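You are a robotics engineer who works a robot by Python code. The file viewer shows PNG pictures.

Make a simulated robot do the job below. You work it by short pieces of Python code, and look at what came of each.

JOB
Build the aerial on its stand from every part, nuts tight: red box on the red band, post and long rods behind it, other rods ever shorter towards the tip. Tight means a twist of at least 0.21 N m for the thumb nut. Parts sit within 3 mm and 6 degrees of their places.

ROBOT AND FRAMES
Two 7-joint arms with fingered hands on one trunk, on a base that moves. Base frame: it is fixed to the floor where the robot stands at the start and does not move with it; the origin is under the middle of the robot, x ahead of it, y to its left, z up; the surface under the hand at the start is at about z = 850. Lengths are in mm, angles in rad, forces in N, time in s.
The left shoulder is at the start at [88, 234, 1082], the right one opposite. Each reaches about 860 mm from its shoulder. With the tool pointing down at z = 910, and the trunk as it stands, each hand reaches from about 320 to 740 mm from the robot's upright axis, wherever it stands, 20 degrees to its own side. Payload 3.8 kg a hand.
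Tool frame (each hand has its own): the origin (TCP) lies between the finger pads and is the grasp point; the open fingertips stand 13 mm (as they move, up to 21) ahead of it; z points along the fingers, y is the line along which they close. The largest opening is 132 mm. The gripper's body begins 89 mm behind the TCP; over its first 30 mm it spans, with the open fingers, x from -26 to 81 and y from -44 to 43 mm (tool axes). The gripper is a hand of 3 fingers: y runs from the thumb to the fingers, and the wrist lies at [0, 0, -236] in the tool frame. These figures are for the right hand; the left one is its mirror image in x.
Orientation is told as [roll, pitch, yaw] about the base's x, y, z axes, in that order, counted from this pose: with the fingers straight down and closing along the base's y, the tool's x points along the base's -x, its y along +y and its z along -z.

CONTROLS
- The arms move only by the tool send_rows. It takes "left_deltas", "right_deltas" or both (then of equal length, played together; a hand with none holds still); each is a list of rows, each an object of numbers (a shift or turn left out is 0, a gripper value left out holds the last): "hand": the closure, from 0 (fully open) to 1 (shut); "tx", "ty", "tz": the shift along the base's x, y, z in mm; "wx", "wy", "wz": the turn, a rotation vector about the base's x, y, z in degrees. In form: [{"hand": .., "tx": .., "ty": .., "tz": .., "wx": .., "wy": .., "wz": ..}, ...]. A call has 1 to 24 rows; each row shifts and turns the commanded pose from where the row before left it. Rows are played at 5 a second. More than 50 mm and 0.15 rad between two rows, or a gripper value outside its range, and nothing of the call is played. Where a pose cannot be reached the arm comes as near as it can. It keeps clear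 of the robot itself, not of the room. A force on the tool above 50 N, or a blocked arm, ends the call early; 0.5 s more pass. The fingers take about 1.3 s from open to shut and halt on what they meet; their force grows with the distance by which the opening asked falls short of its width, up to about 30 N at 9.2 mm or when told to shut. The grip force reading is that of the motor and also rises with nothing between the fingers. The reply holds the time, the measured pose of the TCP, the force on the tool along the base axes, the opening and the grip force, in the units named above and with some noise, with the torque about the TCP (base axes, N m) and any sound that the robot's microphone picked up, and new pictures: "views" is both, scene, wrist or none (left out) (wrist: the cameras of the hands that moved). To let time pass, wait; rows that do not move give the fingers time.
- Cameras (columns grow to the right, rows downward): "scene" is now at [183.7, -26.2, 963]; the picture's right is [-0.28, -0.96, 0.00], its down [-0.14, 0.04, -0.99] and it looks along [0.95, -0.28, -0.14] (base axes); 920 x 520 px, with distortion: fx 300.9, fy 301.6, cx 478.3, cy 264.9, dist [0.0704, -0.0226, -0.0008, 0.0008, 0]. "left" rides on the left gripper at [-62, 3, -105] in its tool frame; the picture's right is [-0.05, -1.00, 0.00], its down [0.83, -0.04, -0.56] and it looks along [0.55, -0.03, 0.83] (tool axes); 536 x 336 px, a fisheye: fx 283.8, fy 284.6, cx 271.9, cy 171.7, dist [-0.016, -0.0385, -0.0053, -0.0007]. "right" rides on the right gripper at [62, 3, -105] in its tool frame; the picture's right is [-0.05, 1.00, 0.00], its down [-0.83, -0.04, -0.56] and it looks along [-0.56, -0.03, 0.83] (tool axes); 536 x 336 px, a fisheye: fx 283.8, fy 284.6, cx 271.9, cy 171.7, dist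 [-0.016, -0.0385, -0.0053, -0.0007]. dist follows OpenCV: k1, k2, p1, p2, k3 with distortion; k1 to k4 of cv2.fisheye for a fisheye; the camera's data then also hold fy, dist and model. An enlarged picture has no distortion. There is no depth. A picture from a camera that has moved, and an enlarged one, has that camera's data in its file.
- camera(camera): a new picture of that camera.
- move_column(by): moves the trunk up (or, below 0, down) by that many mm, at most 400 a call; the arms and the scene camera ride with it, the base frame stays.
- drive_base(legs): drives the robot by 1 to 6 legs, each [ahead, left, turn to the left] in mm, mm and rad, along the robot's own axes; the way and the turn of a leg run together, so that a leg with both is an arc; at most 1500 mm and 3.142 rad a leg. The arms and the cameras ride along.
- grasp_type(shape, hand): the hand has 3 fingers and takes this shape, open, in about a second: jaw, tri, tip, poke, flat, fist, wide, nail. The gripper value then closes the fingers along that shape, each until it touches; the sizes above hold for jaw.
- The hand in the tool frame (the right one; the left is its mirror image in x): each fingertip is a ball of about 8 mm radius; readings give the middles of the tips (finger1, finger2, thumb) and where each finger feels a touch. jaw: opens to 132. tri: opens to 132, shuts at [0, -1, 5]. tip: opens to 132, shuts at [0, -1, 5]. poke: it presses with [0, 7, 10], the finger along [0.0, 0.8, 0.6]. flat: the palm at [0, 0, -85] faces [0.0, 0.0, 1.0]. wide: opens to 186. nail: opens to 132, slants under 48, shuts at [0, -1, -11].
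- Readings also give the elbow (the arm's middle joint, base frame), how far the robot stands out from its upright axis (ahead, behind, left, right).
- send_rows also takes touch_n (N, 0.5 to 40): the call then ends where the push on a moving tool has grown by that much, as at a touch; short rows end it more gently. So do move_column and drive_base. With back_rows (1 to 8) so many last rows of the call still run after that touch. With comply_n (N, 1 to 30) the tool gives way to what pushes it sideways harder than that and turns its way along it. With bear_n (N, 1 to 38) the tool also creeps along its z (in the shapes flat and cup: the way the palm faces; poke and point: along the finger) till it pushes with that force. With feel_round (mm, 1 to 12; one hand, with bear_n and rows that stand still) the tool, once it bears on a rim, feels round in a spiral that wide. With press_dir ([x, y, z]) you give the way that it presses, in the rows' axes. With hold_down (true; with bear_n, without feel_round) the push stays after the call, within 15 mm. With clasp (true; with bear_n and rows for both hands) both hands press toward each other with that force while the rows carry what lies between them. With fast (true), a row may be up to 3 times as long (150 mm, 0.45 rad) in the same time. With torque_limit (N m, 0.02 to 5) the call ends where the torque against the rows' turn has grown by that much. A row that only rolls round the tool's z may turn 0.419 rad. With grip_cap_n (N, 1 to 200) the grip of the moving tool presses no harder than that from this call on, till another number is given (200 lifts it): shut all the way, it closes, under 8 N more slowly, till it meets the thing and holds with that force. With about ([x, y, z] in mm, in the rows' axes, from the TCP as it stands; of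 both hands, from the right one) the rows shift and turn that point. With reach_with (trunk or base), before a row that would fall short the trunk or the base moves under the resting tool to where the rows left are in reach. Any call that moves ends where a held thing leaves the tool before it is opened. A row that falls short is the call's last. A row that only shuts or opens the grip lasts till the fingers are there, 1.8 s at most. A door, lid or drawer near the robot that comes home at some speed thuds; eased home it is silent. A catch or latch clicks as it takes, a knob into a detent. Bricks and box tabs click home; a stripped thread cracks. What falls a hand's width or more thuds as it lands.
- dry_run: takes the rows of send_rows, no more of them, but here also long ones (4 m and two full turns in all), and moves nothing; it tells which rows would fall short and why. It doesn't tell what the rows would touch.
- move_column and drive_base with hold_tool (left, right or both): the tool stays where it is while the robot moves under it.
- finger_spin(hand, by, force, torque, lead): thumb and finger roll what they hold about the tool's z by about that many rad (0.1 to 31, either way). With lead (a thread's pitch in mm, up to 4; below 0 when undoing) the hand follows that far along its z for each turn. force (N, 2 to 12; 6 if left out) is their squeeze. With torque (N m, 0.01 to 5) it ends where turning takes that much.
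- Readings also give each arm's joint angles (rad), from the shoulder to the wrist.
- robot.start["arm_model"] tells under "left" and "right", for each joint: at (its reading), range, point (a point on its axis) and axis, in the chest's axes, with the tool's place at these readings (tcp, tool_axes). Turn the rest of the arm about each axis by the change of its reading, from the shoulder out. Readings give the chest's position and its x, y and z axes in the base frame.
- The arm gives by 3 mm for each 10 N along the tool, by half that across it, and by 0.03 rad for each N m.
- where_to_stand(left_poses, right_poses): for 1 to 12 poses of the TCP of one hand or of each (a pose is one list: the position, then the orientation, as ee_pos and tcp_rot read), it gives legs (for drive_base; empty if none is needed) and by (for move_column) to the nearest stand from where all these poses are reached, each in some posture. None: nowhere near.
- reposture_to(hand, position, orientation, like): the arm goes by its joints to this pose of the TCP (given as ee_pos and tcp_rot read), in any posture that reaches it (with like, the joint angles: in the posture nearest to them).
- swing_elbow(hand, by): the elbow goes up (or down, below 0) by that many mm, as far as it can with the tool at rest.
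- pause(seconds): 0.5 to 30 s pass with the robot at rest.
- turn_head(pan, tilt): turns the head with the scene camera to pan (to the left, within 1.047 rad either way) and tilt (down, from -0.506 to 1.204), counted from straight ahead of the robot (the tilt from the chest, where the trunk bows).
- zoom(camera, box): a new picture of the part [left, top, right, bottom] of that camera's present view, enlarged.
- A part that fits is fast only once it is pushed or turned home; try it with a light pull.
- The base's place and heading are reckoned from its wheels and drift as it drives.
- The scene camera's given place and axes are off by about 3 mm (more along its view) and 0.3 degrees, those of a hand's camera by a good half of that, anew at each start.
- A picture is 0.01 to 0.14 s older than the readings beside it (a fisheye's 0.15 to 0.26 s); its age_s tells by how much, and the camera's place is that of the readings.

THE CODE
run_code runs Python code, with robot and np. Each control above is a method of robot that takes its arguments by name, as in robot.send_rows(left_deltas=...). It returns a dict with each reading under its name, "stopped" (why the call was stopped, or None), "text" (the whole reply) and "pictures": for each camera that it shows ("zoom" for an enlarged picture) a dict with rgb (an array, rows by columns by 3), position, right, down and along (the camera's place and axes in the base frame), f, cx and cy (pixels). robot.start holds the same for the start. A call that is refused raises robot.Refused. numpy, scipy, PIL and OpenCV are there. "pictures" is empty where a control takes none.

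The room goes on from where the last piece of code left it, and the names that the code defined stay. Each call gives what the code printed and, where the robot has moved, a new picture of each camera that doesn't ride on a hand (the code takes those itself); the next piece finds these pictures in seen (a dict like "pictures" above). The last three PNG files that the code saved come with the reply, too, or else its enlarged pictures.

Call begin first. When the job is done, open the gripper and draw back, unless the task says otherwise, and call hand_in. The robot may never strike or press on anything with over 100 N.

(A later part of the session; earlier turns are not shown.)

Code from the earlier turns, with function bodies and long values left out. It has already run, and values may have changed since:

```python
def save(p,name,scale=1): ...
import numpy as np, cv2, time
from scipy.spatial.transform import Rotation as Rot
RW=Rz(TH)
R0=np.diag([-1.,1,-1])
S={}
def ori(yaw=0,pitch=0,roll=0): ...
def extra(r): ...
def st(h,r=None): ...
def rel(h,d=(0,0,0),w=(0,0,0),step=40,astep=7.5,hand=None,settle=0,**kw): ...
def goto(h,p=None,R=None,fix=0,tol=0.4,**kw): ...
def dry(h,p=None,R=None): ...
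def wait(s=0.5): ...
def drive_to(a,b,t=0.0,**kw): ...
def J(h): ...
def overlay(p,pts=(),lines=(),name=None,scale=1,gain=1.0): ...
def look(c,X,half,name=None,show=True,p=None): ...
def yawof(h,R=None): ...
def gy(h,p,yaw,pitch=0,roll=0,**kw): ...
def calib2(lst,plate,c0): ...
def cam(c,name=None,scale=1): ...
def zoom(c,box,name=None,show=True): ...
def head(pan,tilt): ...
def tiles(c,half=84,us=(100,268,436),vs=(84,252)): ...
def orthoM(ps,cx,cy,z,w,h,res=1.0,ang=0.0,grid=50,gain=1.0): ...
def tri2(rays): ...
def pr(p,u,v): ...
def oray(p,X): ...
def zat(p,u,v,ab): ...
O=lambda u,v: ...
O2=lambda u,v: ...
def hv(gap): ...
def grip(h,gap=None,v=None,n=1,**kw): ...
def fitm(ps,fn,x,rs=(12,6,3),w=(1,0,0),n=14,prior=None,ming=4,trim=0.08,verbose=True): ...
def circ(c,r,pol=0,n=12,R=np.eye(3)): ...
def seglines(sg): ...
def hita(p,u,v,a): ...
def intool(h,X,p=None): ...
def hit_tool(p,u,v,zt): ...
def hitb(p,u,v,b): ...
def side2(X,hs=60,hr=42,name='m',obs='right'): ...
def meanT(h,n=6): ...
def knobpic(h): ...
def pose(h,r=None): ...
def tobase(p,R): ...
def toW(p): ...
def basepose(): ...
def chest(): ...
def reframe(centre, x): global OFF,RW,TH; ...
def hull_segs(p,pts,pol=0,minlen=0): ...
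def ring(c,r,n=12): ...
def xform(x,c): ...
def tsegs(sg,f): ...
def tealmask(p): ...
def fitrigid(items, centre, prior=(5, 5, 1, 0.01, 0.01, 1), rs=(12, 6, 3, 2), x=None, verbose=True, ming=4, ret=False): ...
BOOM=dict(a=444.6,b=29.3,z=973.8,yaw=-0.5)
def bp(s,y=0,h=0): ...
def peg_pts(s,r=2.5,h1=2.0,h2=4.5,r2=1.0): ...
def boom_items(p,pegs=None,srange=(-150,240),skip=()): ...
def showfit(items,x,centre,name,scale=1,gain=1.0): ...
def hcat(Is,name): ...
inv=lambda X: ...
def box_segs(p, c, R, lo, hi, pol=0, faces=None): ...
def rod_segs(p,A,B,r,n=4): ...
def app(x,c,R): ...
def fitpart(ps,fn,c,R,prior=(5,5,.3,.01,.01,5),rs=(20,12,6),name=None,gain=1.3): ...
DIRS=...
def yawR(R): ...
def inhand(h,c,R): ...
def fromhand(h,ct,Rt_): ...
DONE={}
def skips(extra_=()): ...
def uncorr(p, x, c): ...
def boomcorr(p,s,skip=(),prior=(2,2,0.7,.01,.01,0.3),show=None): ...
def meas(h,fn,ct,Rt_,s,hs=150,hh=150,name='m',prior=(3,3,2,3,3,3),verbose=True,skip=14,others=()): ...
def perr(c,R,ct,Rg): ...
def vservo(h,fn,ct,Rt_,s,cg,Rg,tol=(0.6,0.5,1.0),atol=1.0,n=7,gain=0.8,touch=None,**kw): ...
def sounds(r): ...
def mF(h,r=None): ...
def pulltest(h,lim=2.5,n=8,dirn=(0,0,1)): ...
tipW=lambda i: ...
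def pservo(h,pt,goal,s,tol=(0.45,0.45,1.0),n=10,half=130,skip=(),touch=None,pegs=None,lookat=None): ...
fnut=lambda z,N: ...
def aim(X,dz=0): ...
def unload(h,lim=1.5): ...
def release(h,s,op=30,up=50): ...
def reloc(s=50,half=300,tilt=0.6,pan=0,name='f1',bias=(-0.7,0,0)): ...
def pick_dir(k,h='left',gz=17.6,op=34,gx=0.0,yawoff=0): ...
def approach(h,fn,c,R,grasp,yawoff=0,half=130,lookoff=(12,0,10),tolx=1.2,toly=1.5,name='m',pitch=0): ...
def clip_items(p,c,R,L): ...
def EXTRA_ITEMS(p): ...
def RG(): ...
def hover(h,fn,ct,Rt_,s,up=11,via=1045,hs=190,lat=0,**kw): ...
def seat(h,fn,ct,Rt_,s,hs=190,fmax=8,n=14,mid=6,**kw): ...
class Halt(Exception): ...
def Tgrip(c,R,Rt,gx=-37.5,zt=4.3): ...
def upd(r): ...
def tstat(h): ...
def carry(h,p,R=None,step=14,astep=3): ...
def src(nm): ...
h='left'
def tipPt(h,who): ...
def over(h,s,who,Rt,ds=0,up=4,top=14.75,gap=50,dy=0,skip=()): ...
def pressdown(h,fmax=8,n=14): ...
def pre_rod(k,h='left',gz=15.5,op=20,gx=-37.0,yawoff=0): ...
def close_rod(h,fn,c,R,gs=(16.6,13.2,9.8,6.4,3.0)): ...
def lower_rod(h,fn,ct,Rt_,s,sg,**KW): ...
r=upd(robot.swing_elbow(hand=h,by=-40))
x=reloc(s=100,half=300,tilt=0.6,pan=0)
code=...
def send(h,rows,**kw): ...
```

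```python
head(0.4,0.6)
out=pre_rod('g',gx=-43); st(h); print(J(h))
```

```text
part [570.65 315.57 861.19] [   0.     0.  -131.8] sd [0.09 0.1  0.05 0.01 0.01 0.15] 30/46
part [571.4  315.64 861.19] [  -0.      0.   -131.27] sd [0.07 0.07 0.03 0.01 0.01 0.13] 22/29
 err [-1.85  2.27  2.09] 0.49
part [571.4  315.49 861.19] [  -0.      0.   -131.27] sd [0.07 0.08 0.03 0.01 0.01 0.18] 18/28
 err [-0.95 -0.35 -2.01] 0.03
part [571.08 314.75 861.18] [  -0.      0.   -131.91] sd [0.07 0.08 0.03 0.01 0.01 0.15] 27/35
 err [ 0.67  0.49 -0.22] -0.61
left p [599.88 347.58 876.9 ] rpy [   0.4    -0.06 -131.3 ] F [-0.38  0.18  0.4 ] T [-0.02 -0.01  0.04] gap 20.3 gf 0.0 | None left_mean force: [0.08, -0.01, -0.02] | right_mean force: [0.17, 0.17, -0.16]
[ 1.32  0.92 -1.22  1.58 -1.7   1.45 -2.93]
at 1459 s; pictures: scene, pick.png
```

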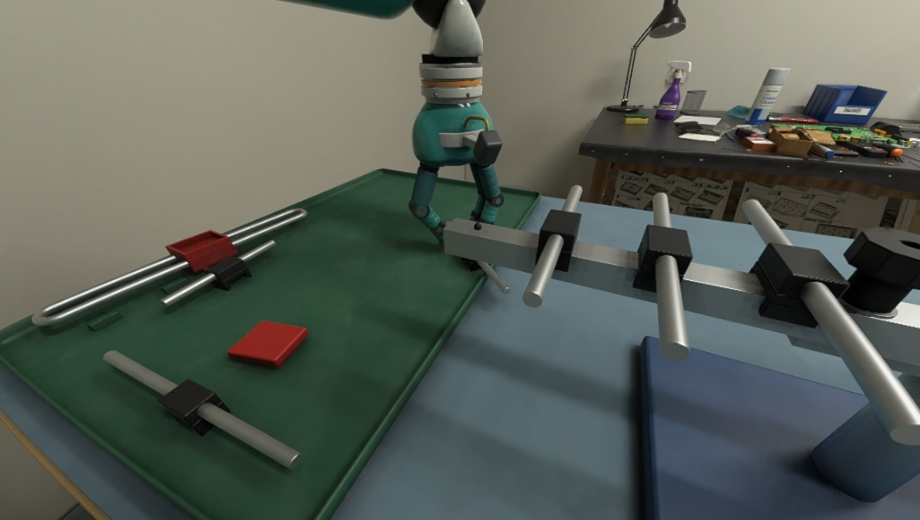

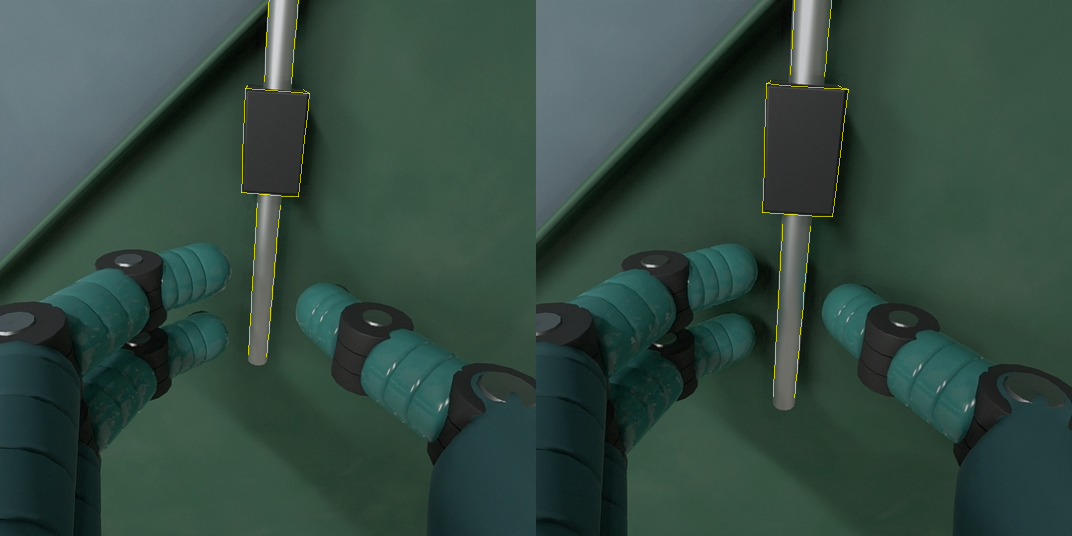

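```python
fn,c,R=out
ct,Rt_=close_rod(h,fn,c,R); st(h); print(Rot.from_matrix(Rt_@R0.T).as_euler('xyz',degrees=True))
if S[h+'_finger_force']>7 and abs(ct[2]-15.5)<2.5:
    carry(h,[570,400,915],ori(-65),astep=4); carry(h,[540,400,915],ori(0),astep=4); wait(0.5)
    c,R=fromhand(h,ct,Rt_); z=look(h,(c+pose(h)[0])/2,140)
    c,R=fitpart([z],fn,c,R,prior=(3,3,1,3,3,3),name='a2'); ct,Rt_=inhand(h,c,R); print(ct)
```

```text
1463.7 7.5 13.7 [[-11.6, 4.0, 4.6], [11.6, 3.5, 4.6], [-0.4, -4.0, 4.0]]
1465.8 6.8 12.5 [[-10.7, 3.1, 5.2], [12.0, 4.4, 4.4], [0.4, -4.8, 5.6]]
part [571.92 316.32 890.58] [  -1.2     1.72 -131.86] sd [0.24 0.21 0.31 0.91 1.06 0.1 ] 55/59
[-43.32  -1.27  15.85]
left p [601.39 348.11 906.4 ] rpy [   0.4    -0.06 -131.3 ] F [-0.24 -0.51 -1.1 ] T [ 0.01 -0.01 -0.02] gap 6.8 gf 12.5 | None left_mean force: [-0.32, 0.2, -0.2] | left_touch: [[-10.7, 3.1, 5.2], [12.0, 4.4, 4.4], [0.4, -4.8, 5.6]] | right_mean force: [-0.41, 0.23, -0.05]
[1.6  1.78 0.57]
1470.0 6.8 12.2 [[-10.7, 4.4, 5.7], [12.0, 3.9, 5.3], [0.5, -4.0, 4.9]]
1474.3 6.8 12.0 [[-11.9, 3.7, 4.5], [12.1, 3.6, 5.2], [-0.4, -3.6, 4.9]]
part [583.92 399.68 897.04] [-1.42  3.04 -0.45] sd [0.43 0.35 0.38 1.5  1.72 0.13] 45/48
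[-42.79  -1.4   16.87]
at 1475 s; pictures: scene, a2.png
```

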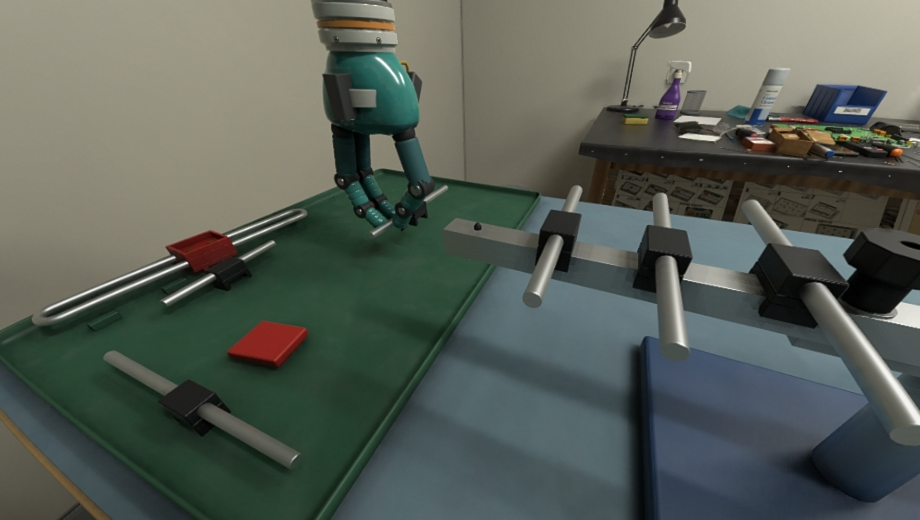

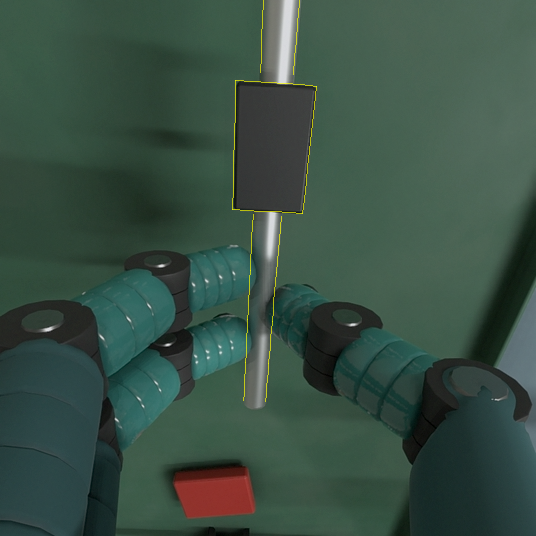

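```python
s=25; FLIP=0; KW=dict(prior=(3,3,2,0.7,0.7,3)); Rg=RG()
P=pose(h)[0]; carry(h,[P[0]-30,P[1],1045])
Rt_=Rot.from_euler('xyz',[0.3,2.0,0],degrees=True).as_matrix().T@Rt_*0+Rt_
Rt=Rg@Rt_.T; T=bp(s-7,0,32)-Rt@ct
carry(h,[T[0],T[1],1045],Rt,step=18); aim(bp(s),0.1)
carry(h,T,Rt,step=8); wait(0.5)
c,R,ct,Rt_=vservo(h,fn,ct,Rt_,s,bp(s-7,0,32),Rg,hs=190,tol=(1.2,1.2,2),atol=1.5,n=3,**KW); tstat(h); print(ct); st(h)
```

```text
1477.2 6.8 11.6 [[-10.9, 3.2, 5.1], [12.2, 4.5, 5.1], [0.1, -4.7, 5.2]]
1482.5 6.7 11.0 [[-11.5, 3.1, 5.3], [11.5, 4.7, 5.0], [-0.3, -4.2, 5.3]]
1485.1 6.2 11.0 [[-10.9, 2.2, 4.6], [11.5, 4.2, 4.7], [-1.0, -4.2, 4.8]]
part [ 443.82   46.36 1009.01] [ 0.82 -0.77 -1.25] sd [0.07 0.13 0.17 0.54 0.18 0.15] 43/49
   e [ 0.78  1.44 -2.81] w [-0.81  0.79  0.6 ] F [0.07 1.3  0.3 ]
part [ 445.71   49.21 1005.83] [ 0.26  0.27 -0.73] sd [0.08 0.15 0.16 0.61 0.22 0.16] 44/47
   e [-1.1  -1.41  0.37] w [-0.27 -0.27  0.09] F [-0.08 -0.67 -0.3 ]
part [ 444.38   46.99 1005.57] [ 0.95  0.15 -0.58] sd [0.16 0.12 0.17 0.5  0.64 0.16] 42/46
   e [0.23 0.81 0.63] w [-0.95 -0.14 -0.07] F [ 0.44 -0.05 -0.9 ]
1488.1 6.2 10.9 [[-11.1, 3.0, 4.9], [12.5, 4.1, 4.1], [0.6, -3.4, 4.6]]
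[-43.96  -2.17  17.67]
left p [ 401.04   49.92 1020.8 ] rpy [ 0.8  -2.52  0.02] F [ 0.44 -0.05 -0.9 ] T [-0.01  0.01  0.  ] gap 6.2 gf 10.9 | None left_mean force: [0.19, -0.57, -0.43] | left_touch: [[-11.1, 3.0, 4.9], [12.5, 4.1, 4.1], [0.6, -3.4, 4.6]] | right_mean force: [-0.15, 0.2, -0.33]
at 1488 s; pictures: scene, m.png
```

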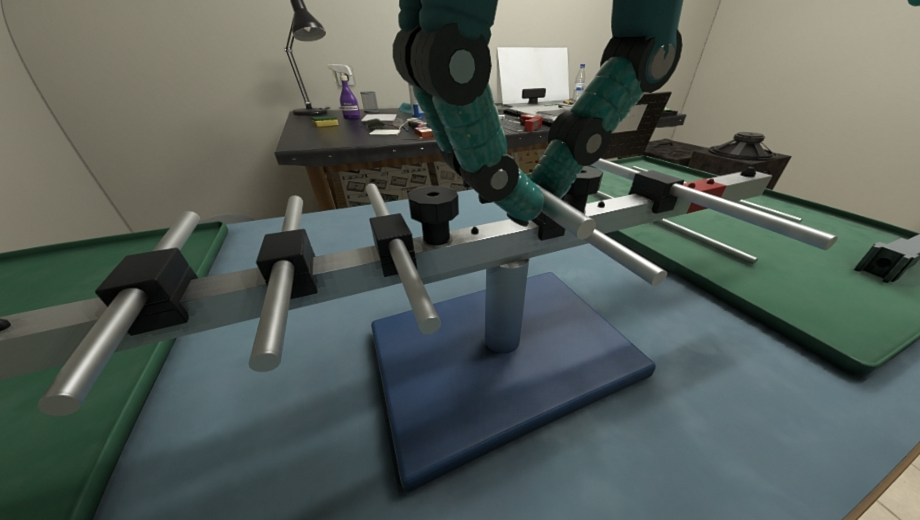

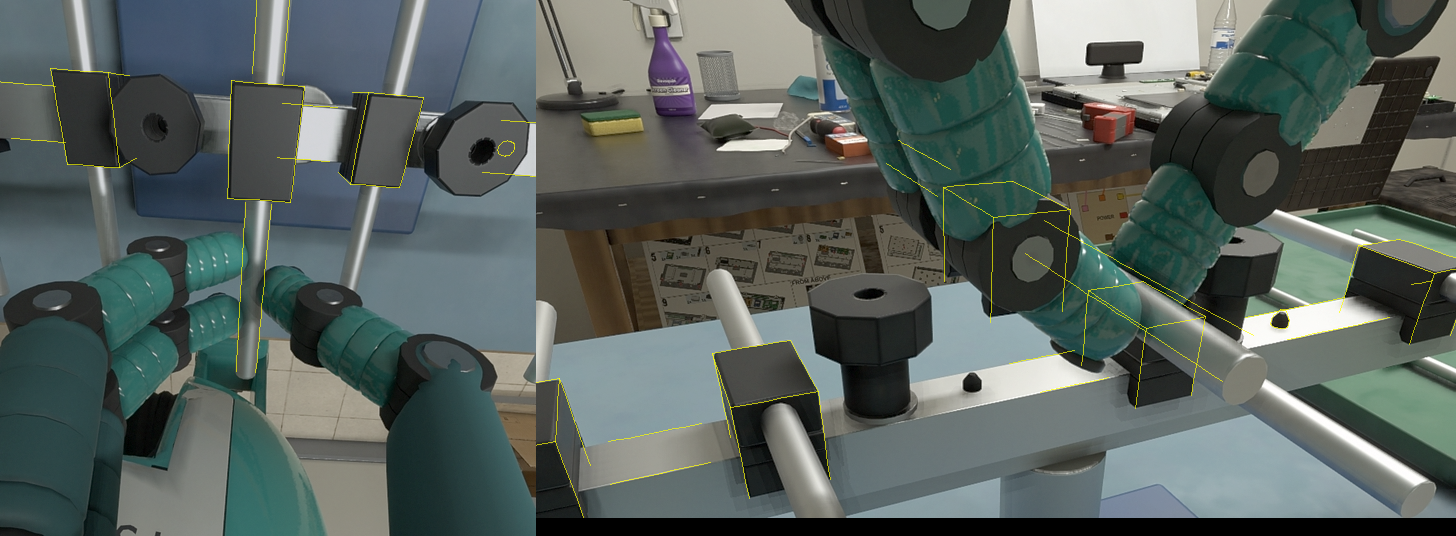

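```python
lower_rod.c=c
c,R,ct,Rt_=lower_rod(h,fn,ct,Rt_,s,-1,**KW); print(ct)
snap,c,R,ct,Rt_=seat(h,fn,ct,Rt_,s,fmax=1.2,n=6,**KW); tstat(h); st(h)
```

```text
part [445.42  52.65 995.15] [ 0.2  -0.95  0.6 ] sd [0.08 0.15 0.14 0.61 0.21 0.15] 44/46
   e [-0.78 -1.85 -0.95] w [-0.2   0.95 -1.25] F [-0.53 -0.29 -0.4 ]
part [444.84  51.27 993.47] [-0.06  0.07 -0.61] sd [0.08 0.15 0.13 0.6  0.21 0.18] 45/47
   e [-0.21 -0.47  0.73] w [ 0.06 -0.08 -0.04] F [ 0.69  0.14 -0.5 ]
1491.7 6.3 11.2 [[-12.2, 3.9, 6.2], [12.8, 3.3, 4.6], [-0.3, -3.9, 5.4]]
part [444.58  53.97 986.05] [-0.06 -0.12 -0.57] sd [0.08 0.13 0.11 0.5  0.21 0.17] 49/55
   e [ 0.09 -0.17 -0.35] w [ 0.06  0.12 -0.08] F [ 0.77 -0.37  0.4 ]
1493.7 6.3 10.7 [[-12.4, 4.2, 5.8], [12.6, 4.3, 5.1], [-0.2, -4.3, 4.5]]
[-42.34  -0.51  16.76]
part [444.07  53.09 981.24] [-0.78 -0.32 -1.23] sd [0.05 0.12 0.1  0.47 0.16 0.13] 60/70
   e [ 0.62  1.7  -1.04] w [0.78 0.3  0.58] F [-0.56 -0.52  0.2 ]
part [444.82  53.13 979.79] [-0.65  0.07 -0.77] sd [0.05 0.17 0.12 0.65 0.18 0.14] 56/62
   e [-0.14  1.67  0.41] w [ 0.65 -0.08  0.12] F [ 0.82  0.08 -0.5 ]
part [445.35  54.24 980.88] [-1.15  0.1  -0.9 ] sd [0.06 0.12 0.11 0.49 0.19 0.16] 53/62
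   e [-0.67  0.56 -0.68] w [ 1.14 -0.12  0.25] F [ 1.5  -0.95 -0.6 ]
part [444.64  54.88 974.6 ] [-1.7   0.5  -1.91] sd [0.08 0.14 0.11 0.53 0.22 0.17] 48/55
snap False off [-0.04  0.08  0.4 ] ct [-44.21  -2.37  15.71] [[-11.3, 3.0, 6.1], [12.0, 3.7, 5.1], [-0.2, -4.1, 4.4]]
1503.6 6.2 9.9 [[-11.3, 3.0, 6.1], [12.0, 3.7, 5.1], [-0.2, -4.1, 4.4]]
left p [400.35  58.16 989.8 ] rpy [ 1.72 -1.49 -0.49] F [ 0.55 -0.65 -0.3 ] T [-0.02  0.    0.02] gap 6.2 gf 9.9 | None left_mean force: [-0.14, 0.24, -0.02] | left_touch: [[-11.3, 3.0, 6.1], [12.0, 3.7, 5.1], [-0.2, -4.1, 4.4]] | right_mean force: [-0.08, 0.13, 0.02] | left joints allow a turn about the tool's z of: [3.142, -4.014]
at 1504 s; pictures: scene, m.png
```

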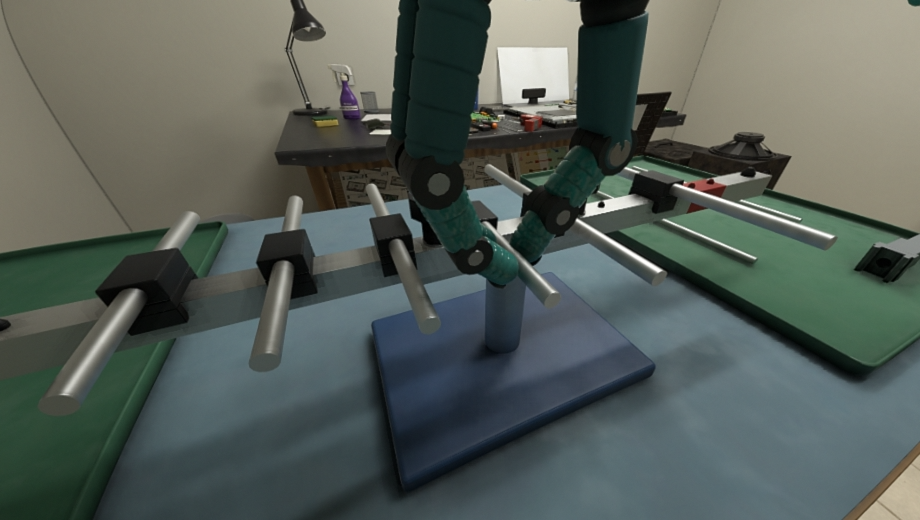

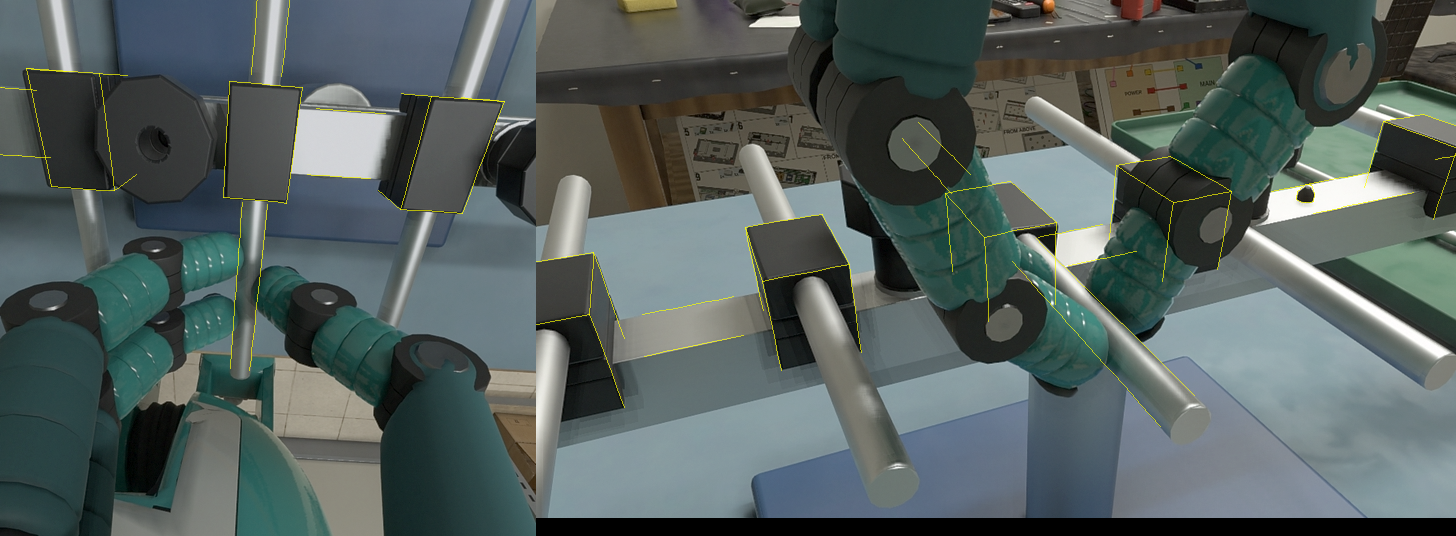

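```python
grip(h,9,n=2); grip(h,16,n=2); rel(h,(0,0,40),step=6); wait(0.5)
p1=look(h,bp(s,0,10),150); p2=look('scene',bp(s,0,10),150)
c,R=fitpart([p1,p2],fn,bp(s),RG(),prior=(2,2,2,2,2,2),rs=(10,6)); print(c-bp(s))
hcat([overlay(q,lines=[l for it in fn(q,c,R) for l in seglines(it[1])]) for q in (p1,p2)],'v')
if np.linalg.norm(c-bp(s))<2:
    pt=over(h,s,'thumb',ori(BOOM['yaw'],0,8),ds=-2.0,gap=50); st(h); print(pt)
    p2=look('scene',bp(s,0,10),150); save(p2,'w.png')
```

```text
part [444.37  55.93 973.36] [-0.79  0.39 -1.07] sd [0.08 0.08 0.07 0.38 0.13 0.11] 73/89
[-0.31  1.13 -0.84]
   e [ 0.55  1.83 -1.71] x [-0.4   1.76 -0.06] [0.11 0.11 0.16] 88 93 F [-0.03 -0.22  0.  ]
   e [ 0.91 -0.47  0.82] x [ 0.09  0.89 -0.13] [0.12 0.11 0.19] 78 84 F [-0.22  0.03  0.2 ]
   e [ 1.01 -0.54  1.15] x [0.19 0.81 0.2 ] [0.12 0.11 0.18] 84 87 F [-0.14 -0.79  0.6 ]
   e [ 0.33 -0.06 -0.3 ] x [0.95 0.53 0.75] [0.12 0.11 0.17] 83 85 F [0.28 0.42 0.  ]
left p [ 445.52   86.99 1010.6 ] rpy [ 7.91  0.11 -1.07] F [0.28 0.42 0.  ] T [-0.   -0.02 -0.02] gap 50.5 gf 0.0 | None left_mean force: [0.07, -0.01, -0.14] | right_mean force: [-0.27, 0.13, -0.19]
[ -0.4 -34.4   3.4]
at 1519 s; pictures: scene, v.png, m.png, w.png
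```

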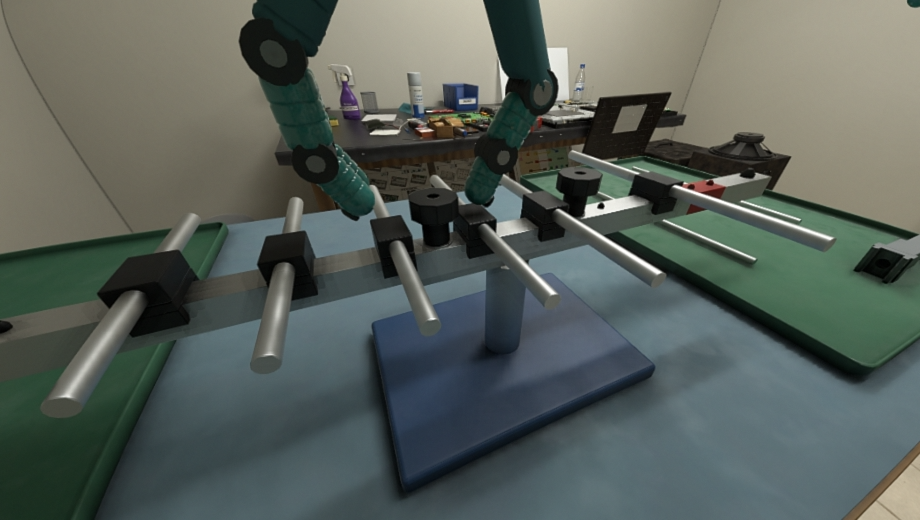

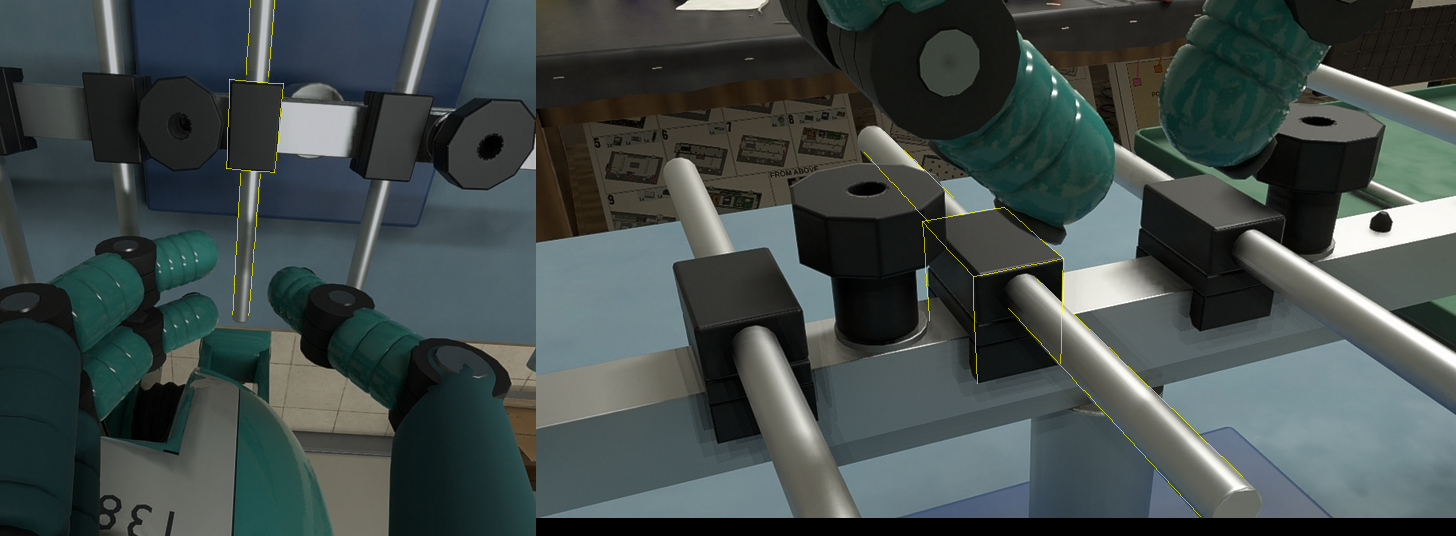

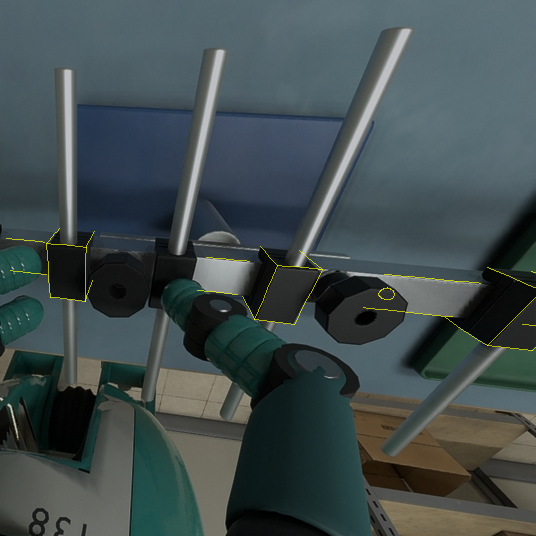

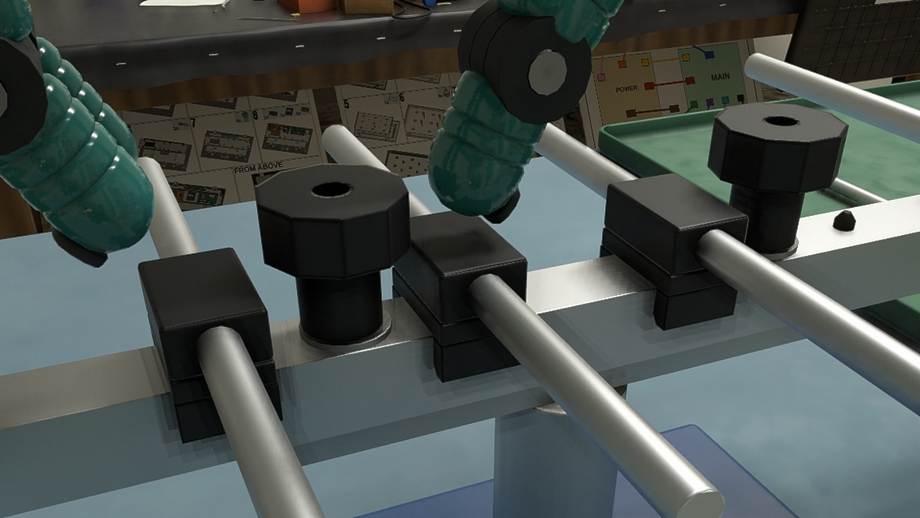

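```python
snap=pressdown(h,8,14); print(snap)
if snap:
    DONE[s]=True
    rel(h,(0,0,8),step=4); rel(h,(0,0,50),step=15)
    goto(h,[430,400,1070],ori(0)); grip(h,20)
    drive_to(104.7,90,0)
    x=reloc(s=50,half=300,tilt=0.6,pan=0); print(x)
    print(dry(h,[330,370,1000],ori(90)))
```

```text
3 F [ 0.03 -0.09  1.6 ] [] [None, None, [0.2, -37.4, 13.8]]
4 F [-0.59 -0.81  5.  ] ['heard: snap'] [None, None, [0.4, -37.9, 13.7]]
True
base [107.03  88.69  -0.01] None 
fit [-0.21 -0.54 -0.79  0.    0.    0.02] sd [0.1  0.05 0.06 0.01 0.01 0.04] med 0.32 in 175/188
[-0.21 -0.54 -0.79  0.    0.    0.02]
left hand would fall short: row 9, 10, 11, 12 (row 9: joint 4, 6 at its end (1 is at the shoulder); short by 7.0 mm and 0.07 rad; the last pose is in reach with the trunk moved by -150.0 mm; with reach_with the robot looks for a place from which the rows are in reach)
left fingertips at the last pose, as now bent (base frame): [[422.0, 257.0, 995.0], [414.0, 234.0, 995.0], [453.0, 233.0, 996.0]]
at 1533 s; pictures: scene, f1.png
```

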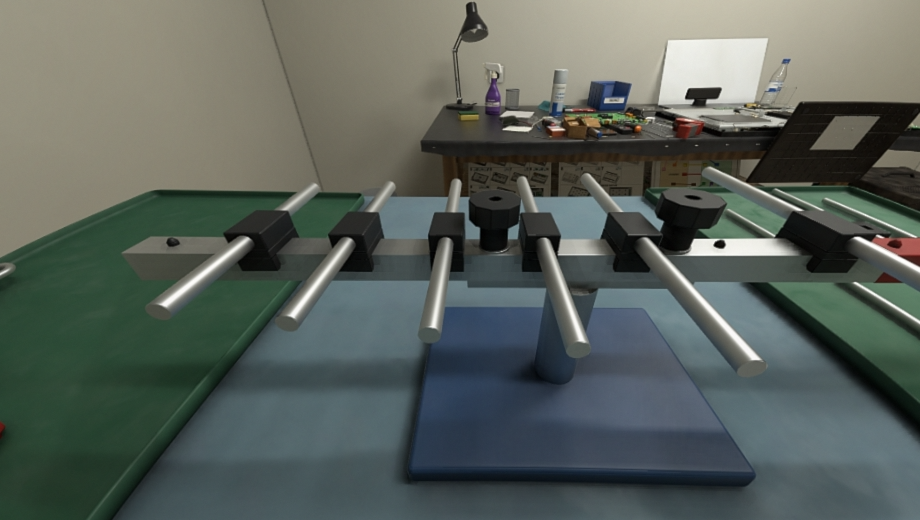

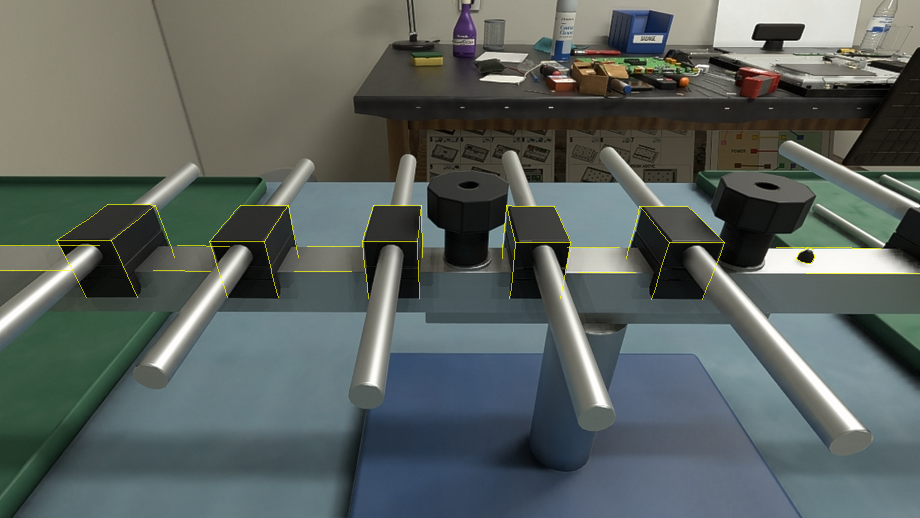

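```python
drive_to(20,40,0)
x=reloc(s=25,half=240,tilt=0.5,pan=0); print(x)
print(dry(h,[330,370,1000],ori(90))); print(dry(h,[324,367,877],ori(90))); st(h)
```

```text
base [16.39 42.69 -0.  ] None 
fit [-1.35 -1.32 -0.71  0.   -0.   -0.01] sd [0.13 0.05 0.06 0.01 0.01 0.05] med 0.39 in 203/225
[-1.35 -1.32 -0.71  0.   -0.   -0.01]
every row is in reach
left fingertips at the last pose, as now bent (base frame): [[423.0, 257.0, 994.0], [415.0, 234.0, 994.0], [454.0, 233.0, 995.0]]
every row is in reach
left fingertips at the last pose, as now bent (base frame): [[416.0, 255.0, 870.0], [408.0, 233.0, 870.0], [447.0, 232.0, 871.0]]
left p [ 339.52  279.34 1072.3 ] rpy [-0.06 -0.23  0.02] F [-0.03  0.09 -0.5 ] T [ 0.   -0.01 -0.01] gap 20.0 gf 0.1 | None left_mean force: [0.37, -0.21, -0.3] | right_mean force: [-0.14, 0.15, -0.03]
at 1537 s; pictures: scene, f1.png
```

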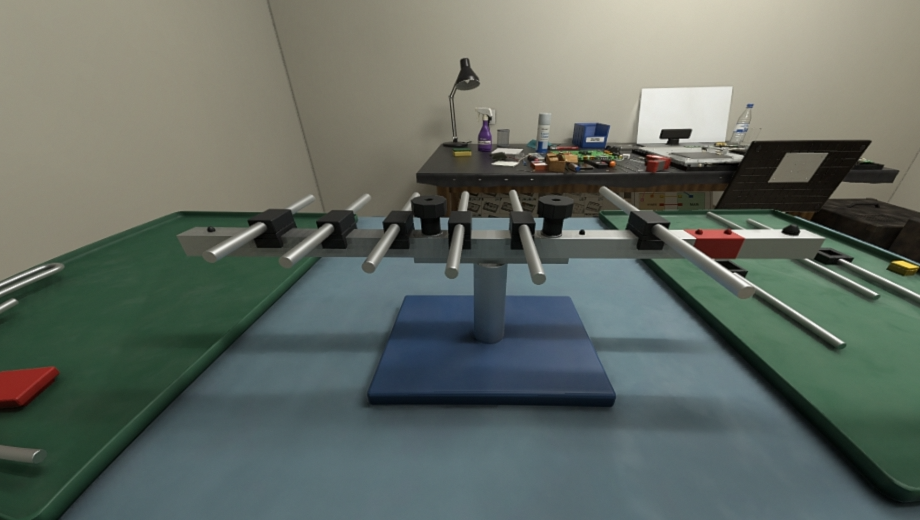

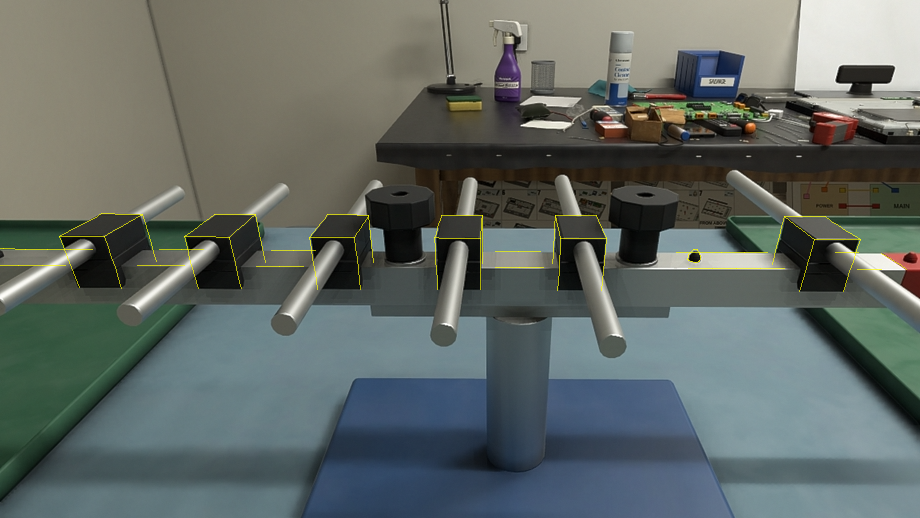

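```python
reframe(bp(25),[x[0]+0.7,x[1],0,0,0,x[5]])
head(0.9,0.65)
gy(h,[335,360,1050],45)
out=pre_rod('d',gx=-43); st(h); print(J(h))
```

```text
part [328.95 410.49 861.2 ] [ 0.   0.  89.3] sd [0.06 0.07 0.05 0.01 0.01 0.11] 37/54
part [328.04 411.   861.2 ] [-0.    0.   89.23] sd [0.05 0.07 0.03 0.01 0.01 0.11] 37/52
 err [-0.5  -0.77  1.7 ] -0.12
part [328.15 411.47 861.19] [-0.    0.   89.34] sd [0.05 0.05 0.03 0.01 0.01 0.1 ] 38/48
 err [ 1.81  0.15 -0.31] 0.38
part [328.87 409.63 861.19] [-0.    0.   89.24] sd [0.05 0.05 0.03 0.01 0.01 0.1 ] 39/49
 err [-0.91 -0.42 -1.91] -0.18
part [329.36 410.41 861.19] [-0.    0.   89.25] sd [0.05 0.06 0.03 0.01 0.01 0.1 ] 40/54
 err [0.72 0.58 2.09] -0.17
part [328.33 411.27 861.18] [-0.    0.   89.28] sd [0.05 0.07 0.03 0.01 0.01 0.11] 36/50
 err [ 1.83 -0.87  0.09] -0.13
part [328.71 410.85 861.19] [-0.    0.   89.18] sd [0.06 0.05 0.03 0.01 0.01 0.1 ] 40/46
 err [-0.87  0.11 -0.71] 0.22
left p [328.22 368.73 877.4 ] rpy [-0.06 -0.   88.96] F [-0.14 -0.79  0.6 ] T [-0.01 -0.    0.01] gap 20.0 gf 0.1 | None left_mean force: [-0.22, -0.09, -0.15] | right_mean force: [0.12, -0.05, -0.17]
[ 1.08  1.61 -1.25  2.29 -1.71  1.21  0.96]
at 1555 s; pictures: scene, pick.png
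```

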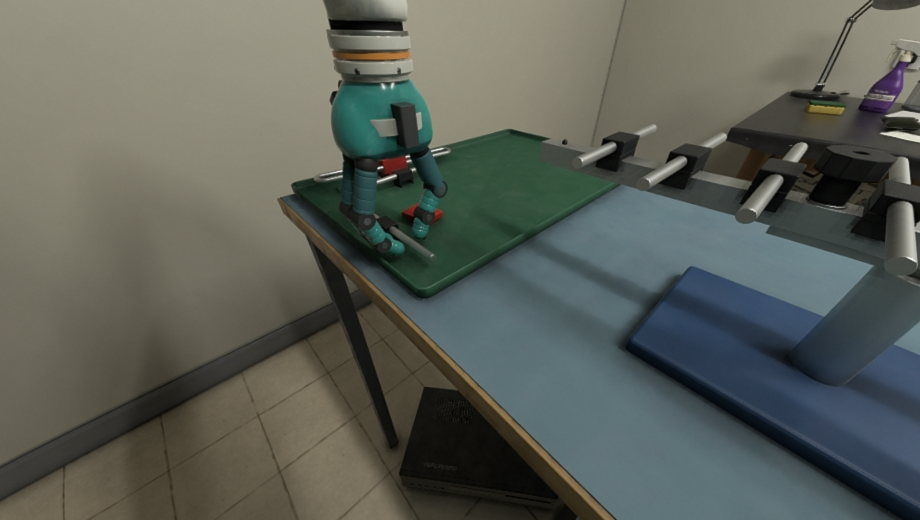

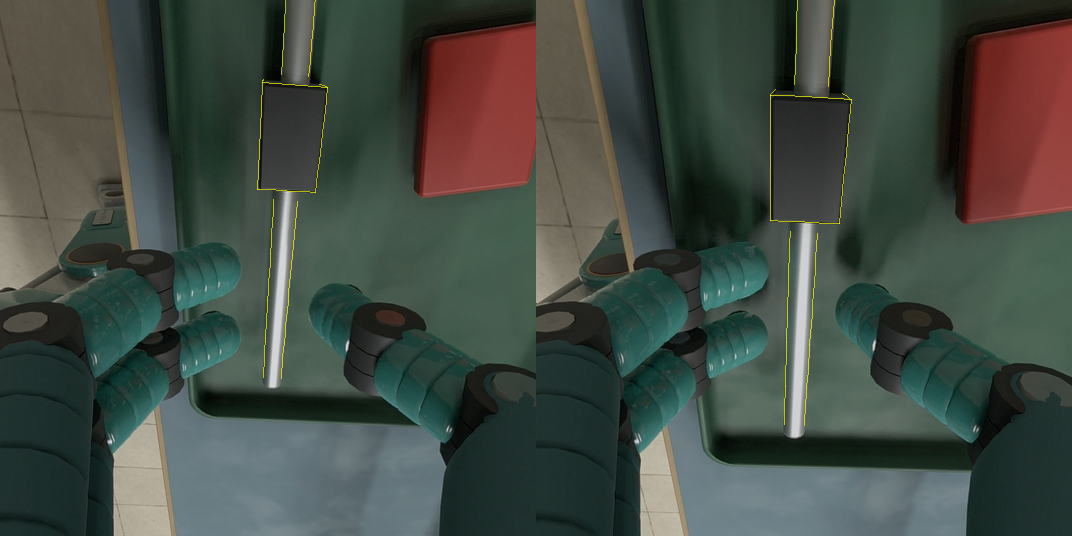

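```python
fn,c,R=out
ct,Rt_=close_rod(h,fn,c,R); st(h); print(Rot.from_matrix(Rt_@R0.T).as_euler('xyz',degrees=True))
if S[h+'_finger_force']>7 and abs(ct[2]-15.5)<2.5:
    carry(h,[400,385,920],ori(0),astep=4); wait(0.5)
    s=-75; FLIP=0; KW=dict(prior=(3,3,2,0.7,0.7,3)); Rg=RG()
    P=pose(h)[0]; carry(h,[P[0],P[1],1045])
    Rt=Rg@Rt_.T; T=bp(s-7,0,32)-Rt@ct
    carry(h,[T[0],T[1],1045],Rt,step=18); aim(bp(s),0.1)
    carry(h,T,Rt,step=8); wait(0.5)
    c,R,ct,Rt_=vservo(h,fn,ct,Rt_,s,bp(s-7,0,32),Rg,hs=150,tol=(1.2,1.2,2),atol=1.5,n=3,**KW); tstat(h); print(ct); st(h)
```

```text
1559.4 6.8 13.3 [[-11.2, 2.8, 5.7], [11.7, 3.4, 5.0], [0.4, -3.3, 3.7]]
1561.6 6.5 11.6 [[-11.2, 2.5, 5.1], [12.2, 3.8, 5.1], [0.4, -3.8, 3.4]]
part [330.03 409.86 892.25] [ 0.06  3.19 88.74] sd [0.36 0.07 0.31 0.32 1.53 0.12] 52/60
[-40.31   0.44  14.97]
left p [329.72 369.58 907.3 ] rpy [-0.06  0.11 88.96] F [ 0.85  0.3  -0.4 ] T [-0.01 -0.06  0.  ] gap 6.5 gf 11.6 | None left_mean force: [-0.09, 0.06, 0.27] | left_touch: [[-11.2, 2.5, 5.1], [12.2, 3.8, 5.1], [0.4, -3.8, 3.4]] | right_mean force: [-0.14, -0.31, 0.29]
[-0.12  3.08  0.21]
1566.8 6.3 10.5 [[-10.9, 3.2, 4.5], [12.0, 2.8, 5.3], [-0.2, -3.6, 4.7]]
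1569.5 6.3 10.2 [[-10.8, 3.8, 5.0], [12.4, 2.8, 4.7], [0.4, -4.0, 5.0]]
1575.8 5.9 9.8 [[-11.7, 2.9, 4.8], [11.7, 4.8, 5.4], [0.0, -3.8, 5.3]]
1578.7 5.9 9.3 [[-11.4, 2.8, 5.6], [11.7, 3.6, 4.9], [0.7, -4.3, 5.3]]
part [ 445.45  -56.67 1004.27] [-0.22 -0.59 -1.5 ] sd [0.18 0.14 0.18 0.55 0.66 0.15] 47/53
   e [-1.98  4.47  1.93] w [0.23 0.59 0.85] F [ 0.17 -0.79  0.6 ]
part [ 445.01  -52.2  1006.65] [-0.43 -1.54 -1.11] sd [0.06 0.1  0.08 0.46 0.26 0.17] 63/71
   e [-1.54  0.   -0.45] w [0.46 1.53 0.46] F [ 0.38 -0.18 -0.7 ]
part [ 444.34  -52.85 1006.66] [-0.85 -1.27 -0.47] sd [0.07 0.12 0.09 0.49 0.2  0.16] 62/68
   e [-0.87  0.66 -0.46] w [ 0.86  1.26 -0.17] F [ 0.11 -0.6  -0.5 ]
1581.7 5.9 9.6 [[-10.7, 3.2, 5.2], [11.5, 4.0, 4.8], [0.7, -3.5, 4.9]]
[-40.47  -0.99  15.89]
left p [ 402.49  -51.29 1022.3 ] rpy [ 0.57 -1.55  0.49] F [ 0.11 -0.6  -0.5 ] T [-0.05  0.01  0.02] gap 5.9 gf 9.6 | None left_mean force: [-0.01, -0.08, -0.12] | left_touch: [[-10.7, 3.2, 5.2], [11.5, 4.0, 4.8], [0.7, -3.5, 4.9]] | right_mean force: [-0.21, 0.28, -0.12]
at 1582 s; pictures: scene, a2.png, m.png
```

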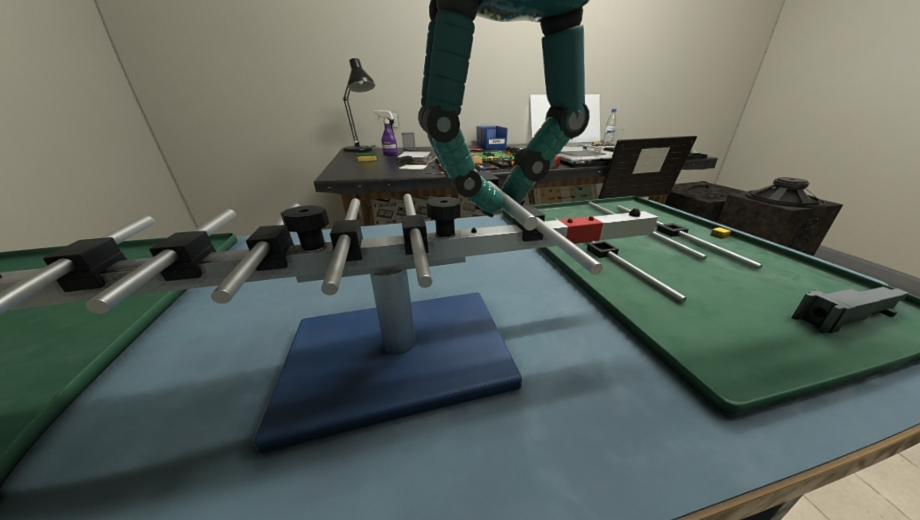

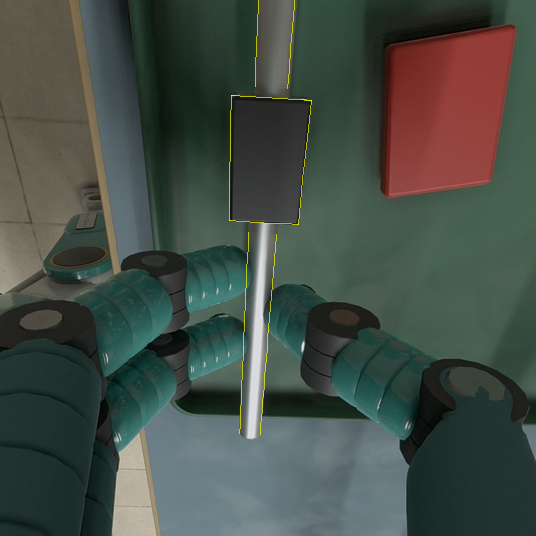

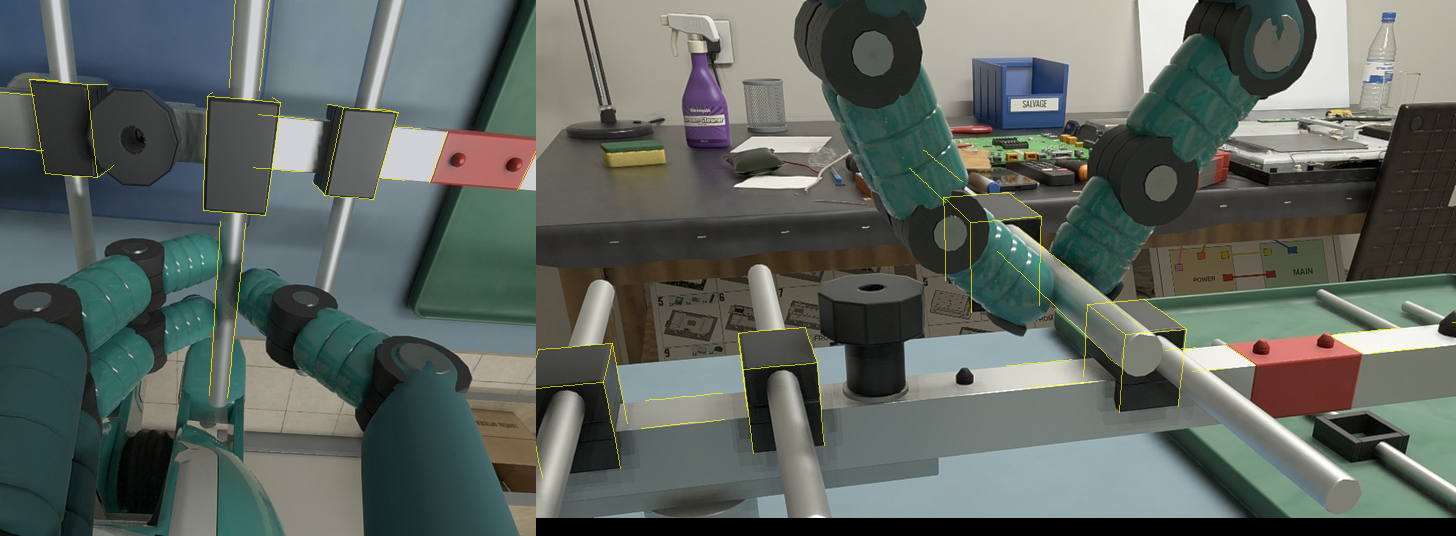

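```python
lower_rod.c=c
c,R,ct,Rt_=lower_rod(h,fn,ct,Rt_,s,-1,**KW); print(ct)
snap,c,R,ct,Rt_=seat(h,fn,ct,Rt_,s,hs=150,fmax=1.2,n=6,**KW); tstat(h); st(h)
```

```text
part [442.89 -47.27 992.83] [-0.45 -0.09  0.67] sd [0.1  0.14 0.09 0.58 0.31 0.16] 55/63
   e [ 0.61 -1.92  1.37] w [ 0.45  0.09 -1.32] F [-0.08 -0.98 -0.3 ]
part [442.59 -49.11 994.78] [ 0.44  0.09 -0.73] sd [0.1  0.14 0.1  0.58 0.31 0.15] 53/63
   e [ 0.91 -0.08 -0.58] w [-0.44 -0.09  0.08] F [ 0.4   0.36 -0.4 ]
1585.3 6.3 9.6 [[-10.8, 3.2, 6.7], [12.7, 3.7, 5.1], [0.5, -3.0, 5.4]]
part [444.94 -46.73 985.97] [-0.25  0.74 -0.77] sd [0.06 0.13 0.12 0.57 0.21 0.13] 65/78
   e [-1.41  0.53 -0.27] w [ 0.24 -0.75  0.12] F [-0.04  0.41 -0.3 ]
part [442.52 -46.53 985.41] [-0.1   1.3  -0.78] sd [0.07 0.12 0.13 0.52 0.32 0.14] 53/65
   e [1.02 0.34 0.29] w [ 0.08 -1.3   0.13] F [-0.11  0.6   0.4 ]
part [444.86 -46.97 985.76] [ 0.59 -2.01 -1.81] sd [0.06 0.1  0.09 0.45 0.2  0.12] 72/79
   e [-1.32  0.78 -0.06] w [-0.55  2.02  1.15] F [-0.44  0.05 -0.6 ]
part [443.42 -45.92 985.91] [ 0.29 -0.84 -0.3 ] sd [0.07 0.1  0.1  0.44 0.19 0.12] 65/67
   e [ 0.12 -0.27 -0.21] w [-0.29  0.85 -0.35] F [ 0.13 -0.06 -0.4 ]
1591.2 5.6 8.3 [[-11.2, 2.1, 5.4], [11.3, 4.3, 5.8], [0.3, -4.6, 4.9]]
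[-39.67  -2.54  15.66]
part [443.07 -44.91 979.98] [ 0.68 -0.92 -0.32] sd [0.08 0.11 0.09 0.51 0.18 0.11] 63/72
   e [ 0.48 -0.28  0.22] w [-0.67  0.92 -0.34] F [-0.19  0.25 -0.1 ]
part [443.1  -45.18 974.59] [0.55 0.44 0.3 ] sd [0.08 0.14 0.09 0.58 0.2  0.15] 54/62
snap False off [-0.45  0.01  0.39] ct [-40.67  -0.52  16.24] [[-10.8, 3.7, 6.0], [12.4, 4.0, 5.2], [0.0, -4.4, 5.0]]
1598.8 5.9 8.4 [[-10.8, 3.7, 6.0], [12.4, 4.0, 5.2], [0.0, -4.4, 5.0]]
left p [402.11 -44.84 989.7 ] rpy [ 0.69 -1.15  0.49] F [-0.71 -0.68 -0.1 ] T [-0.01 -0.01 -0.02] gap 5.9 gf 8.4 | None left_mean force: [-0.35, 0.22, 0.42] | left_touch: [[-10.8, 3.7, 6.0], [12.4, 4.0, 5.2], [0.0, -4.4, 5.0]] | right_mean force: [-0.32, -0.12, -0.31] | left joints allow a turn about the tool's z of: [2.967, -2.967]
at 1599 s; pictures: scene, m.png
```

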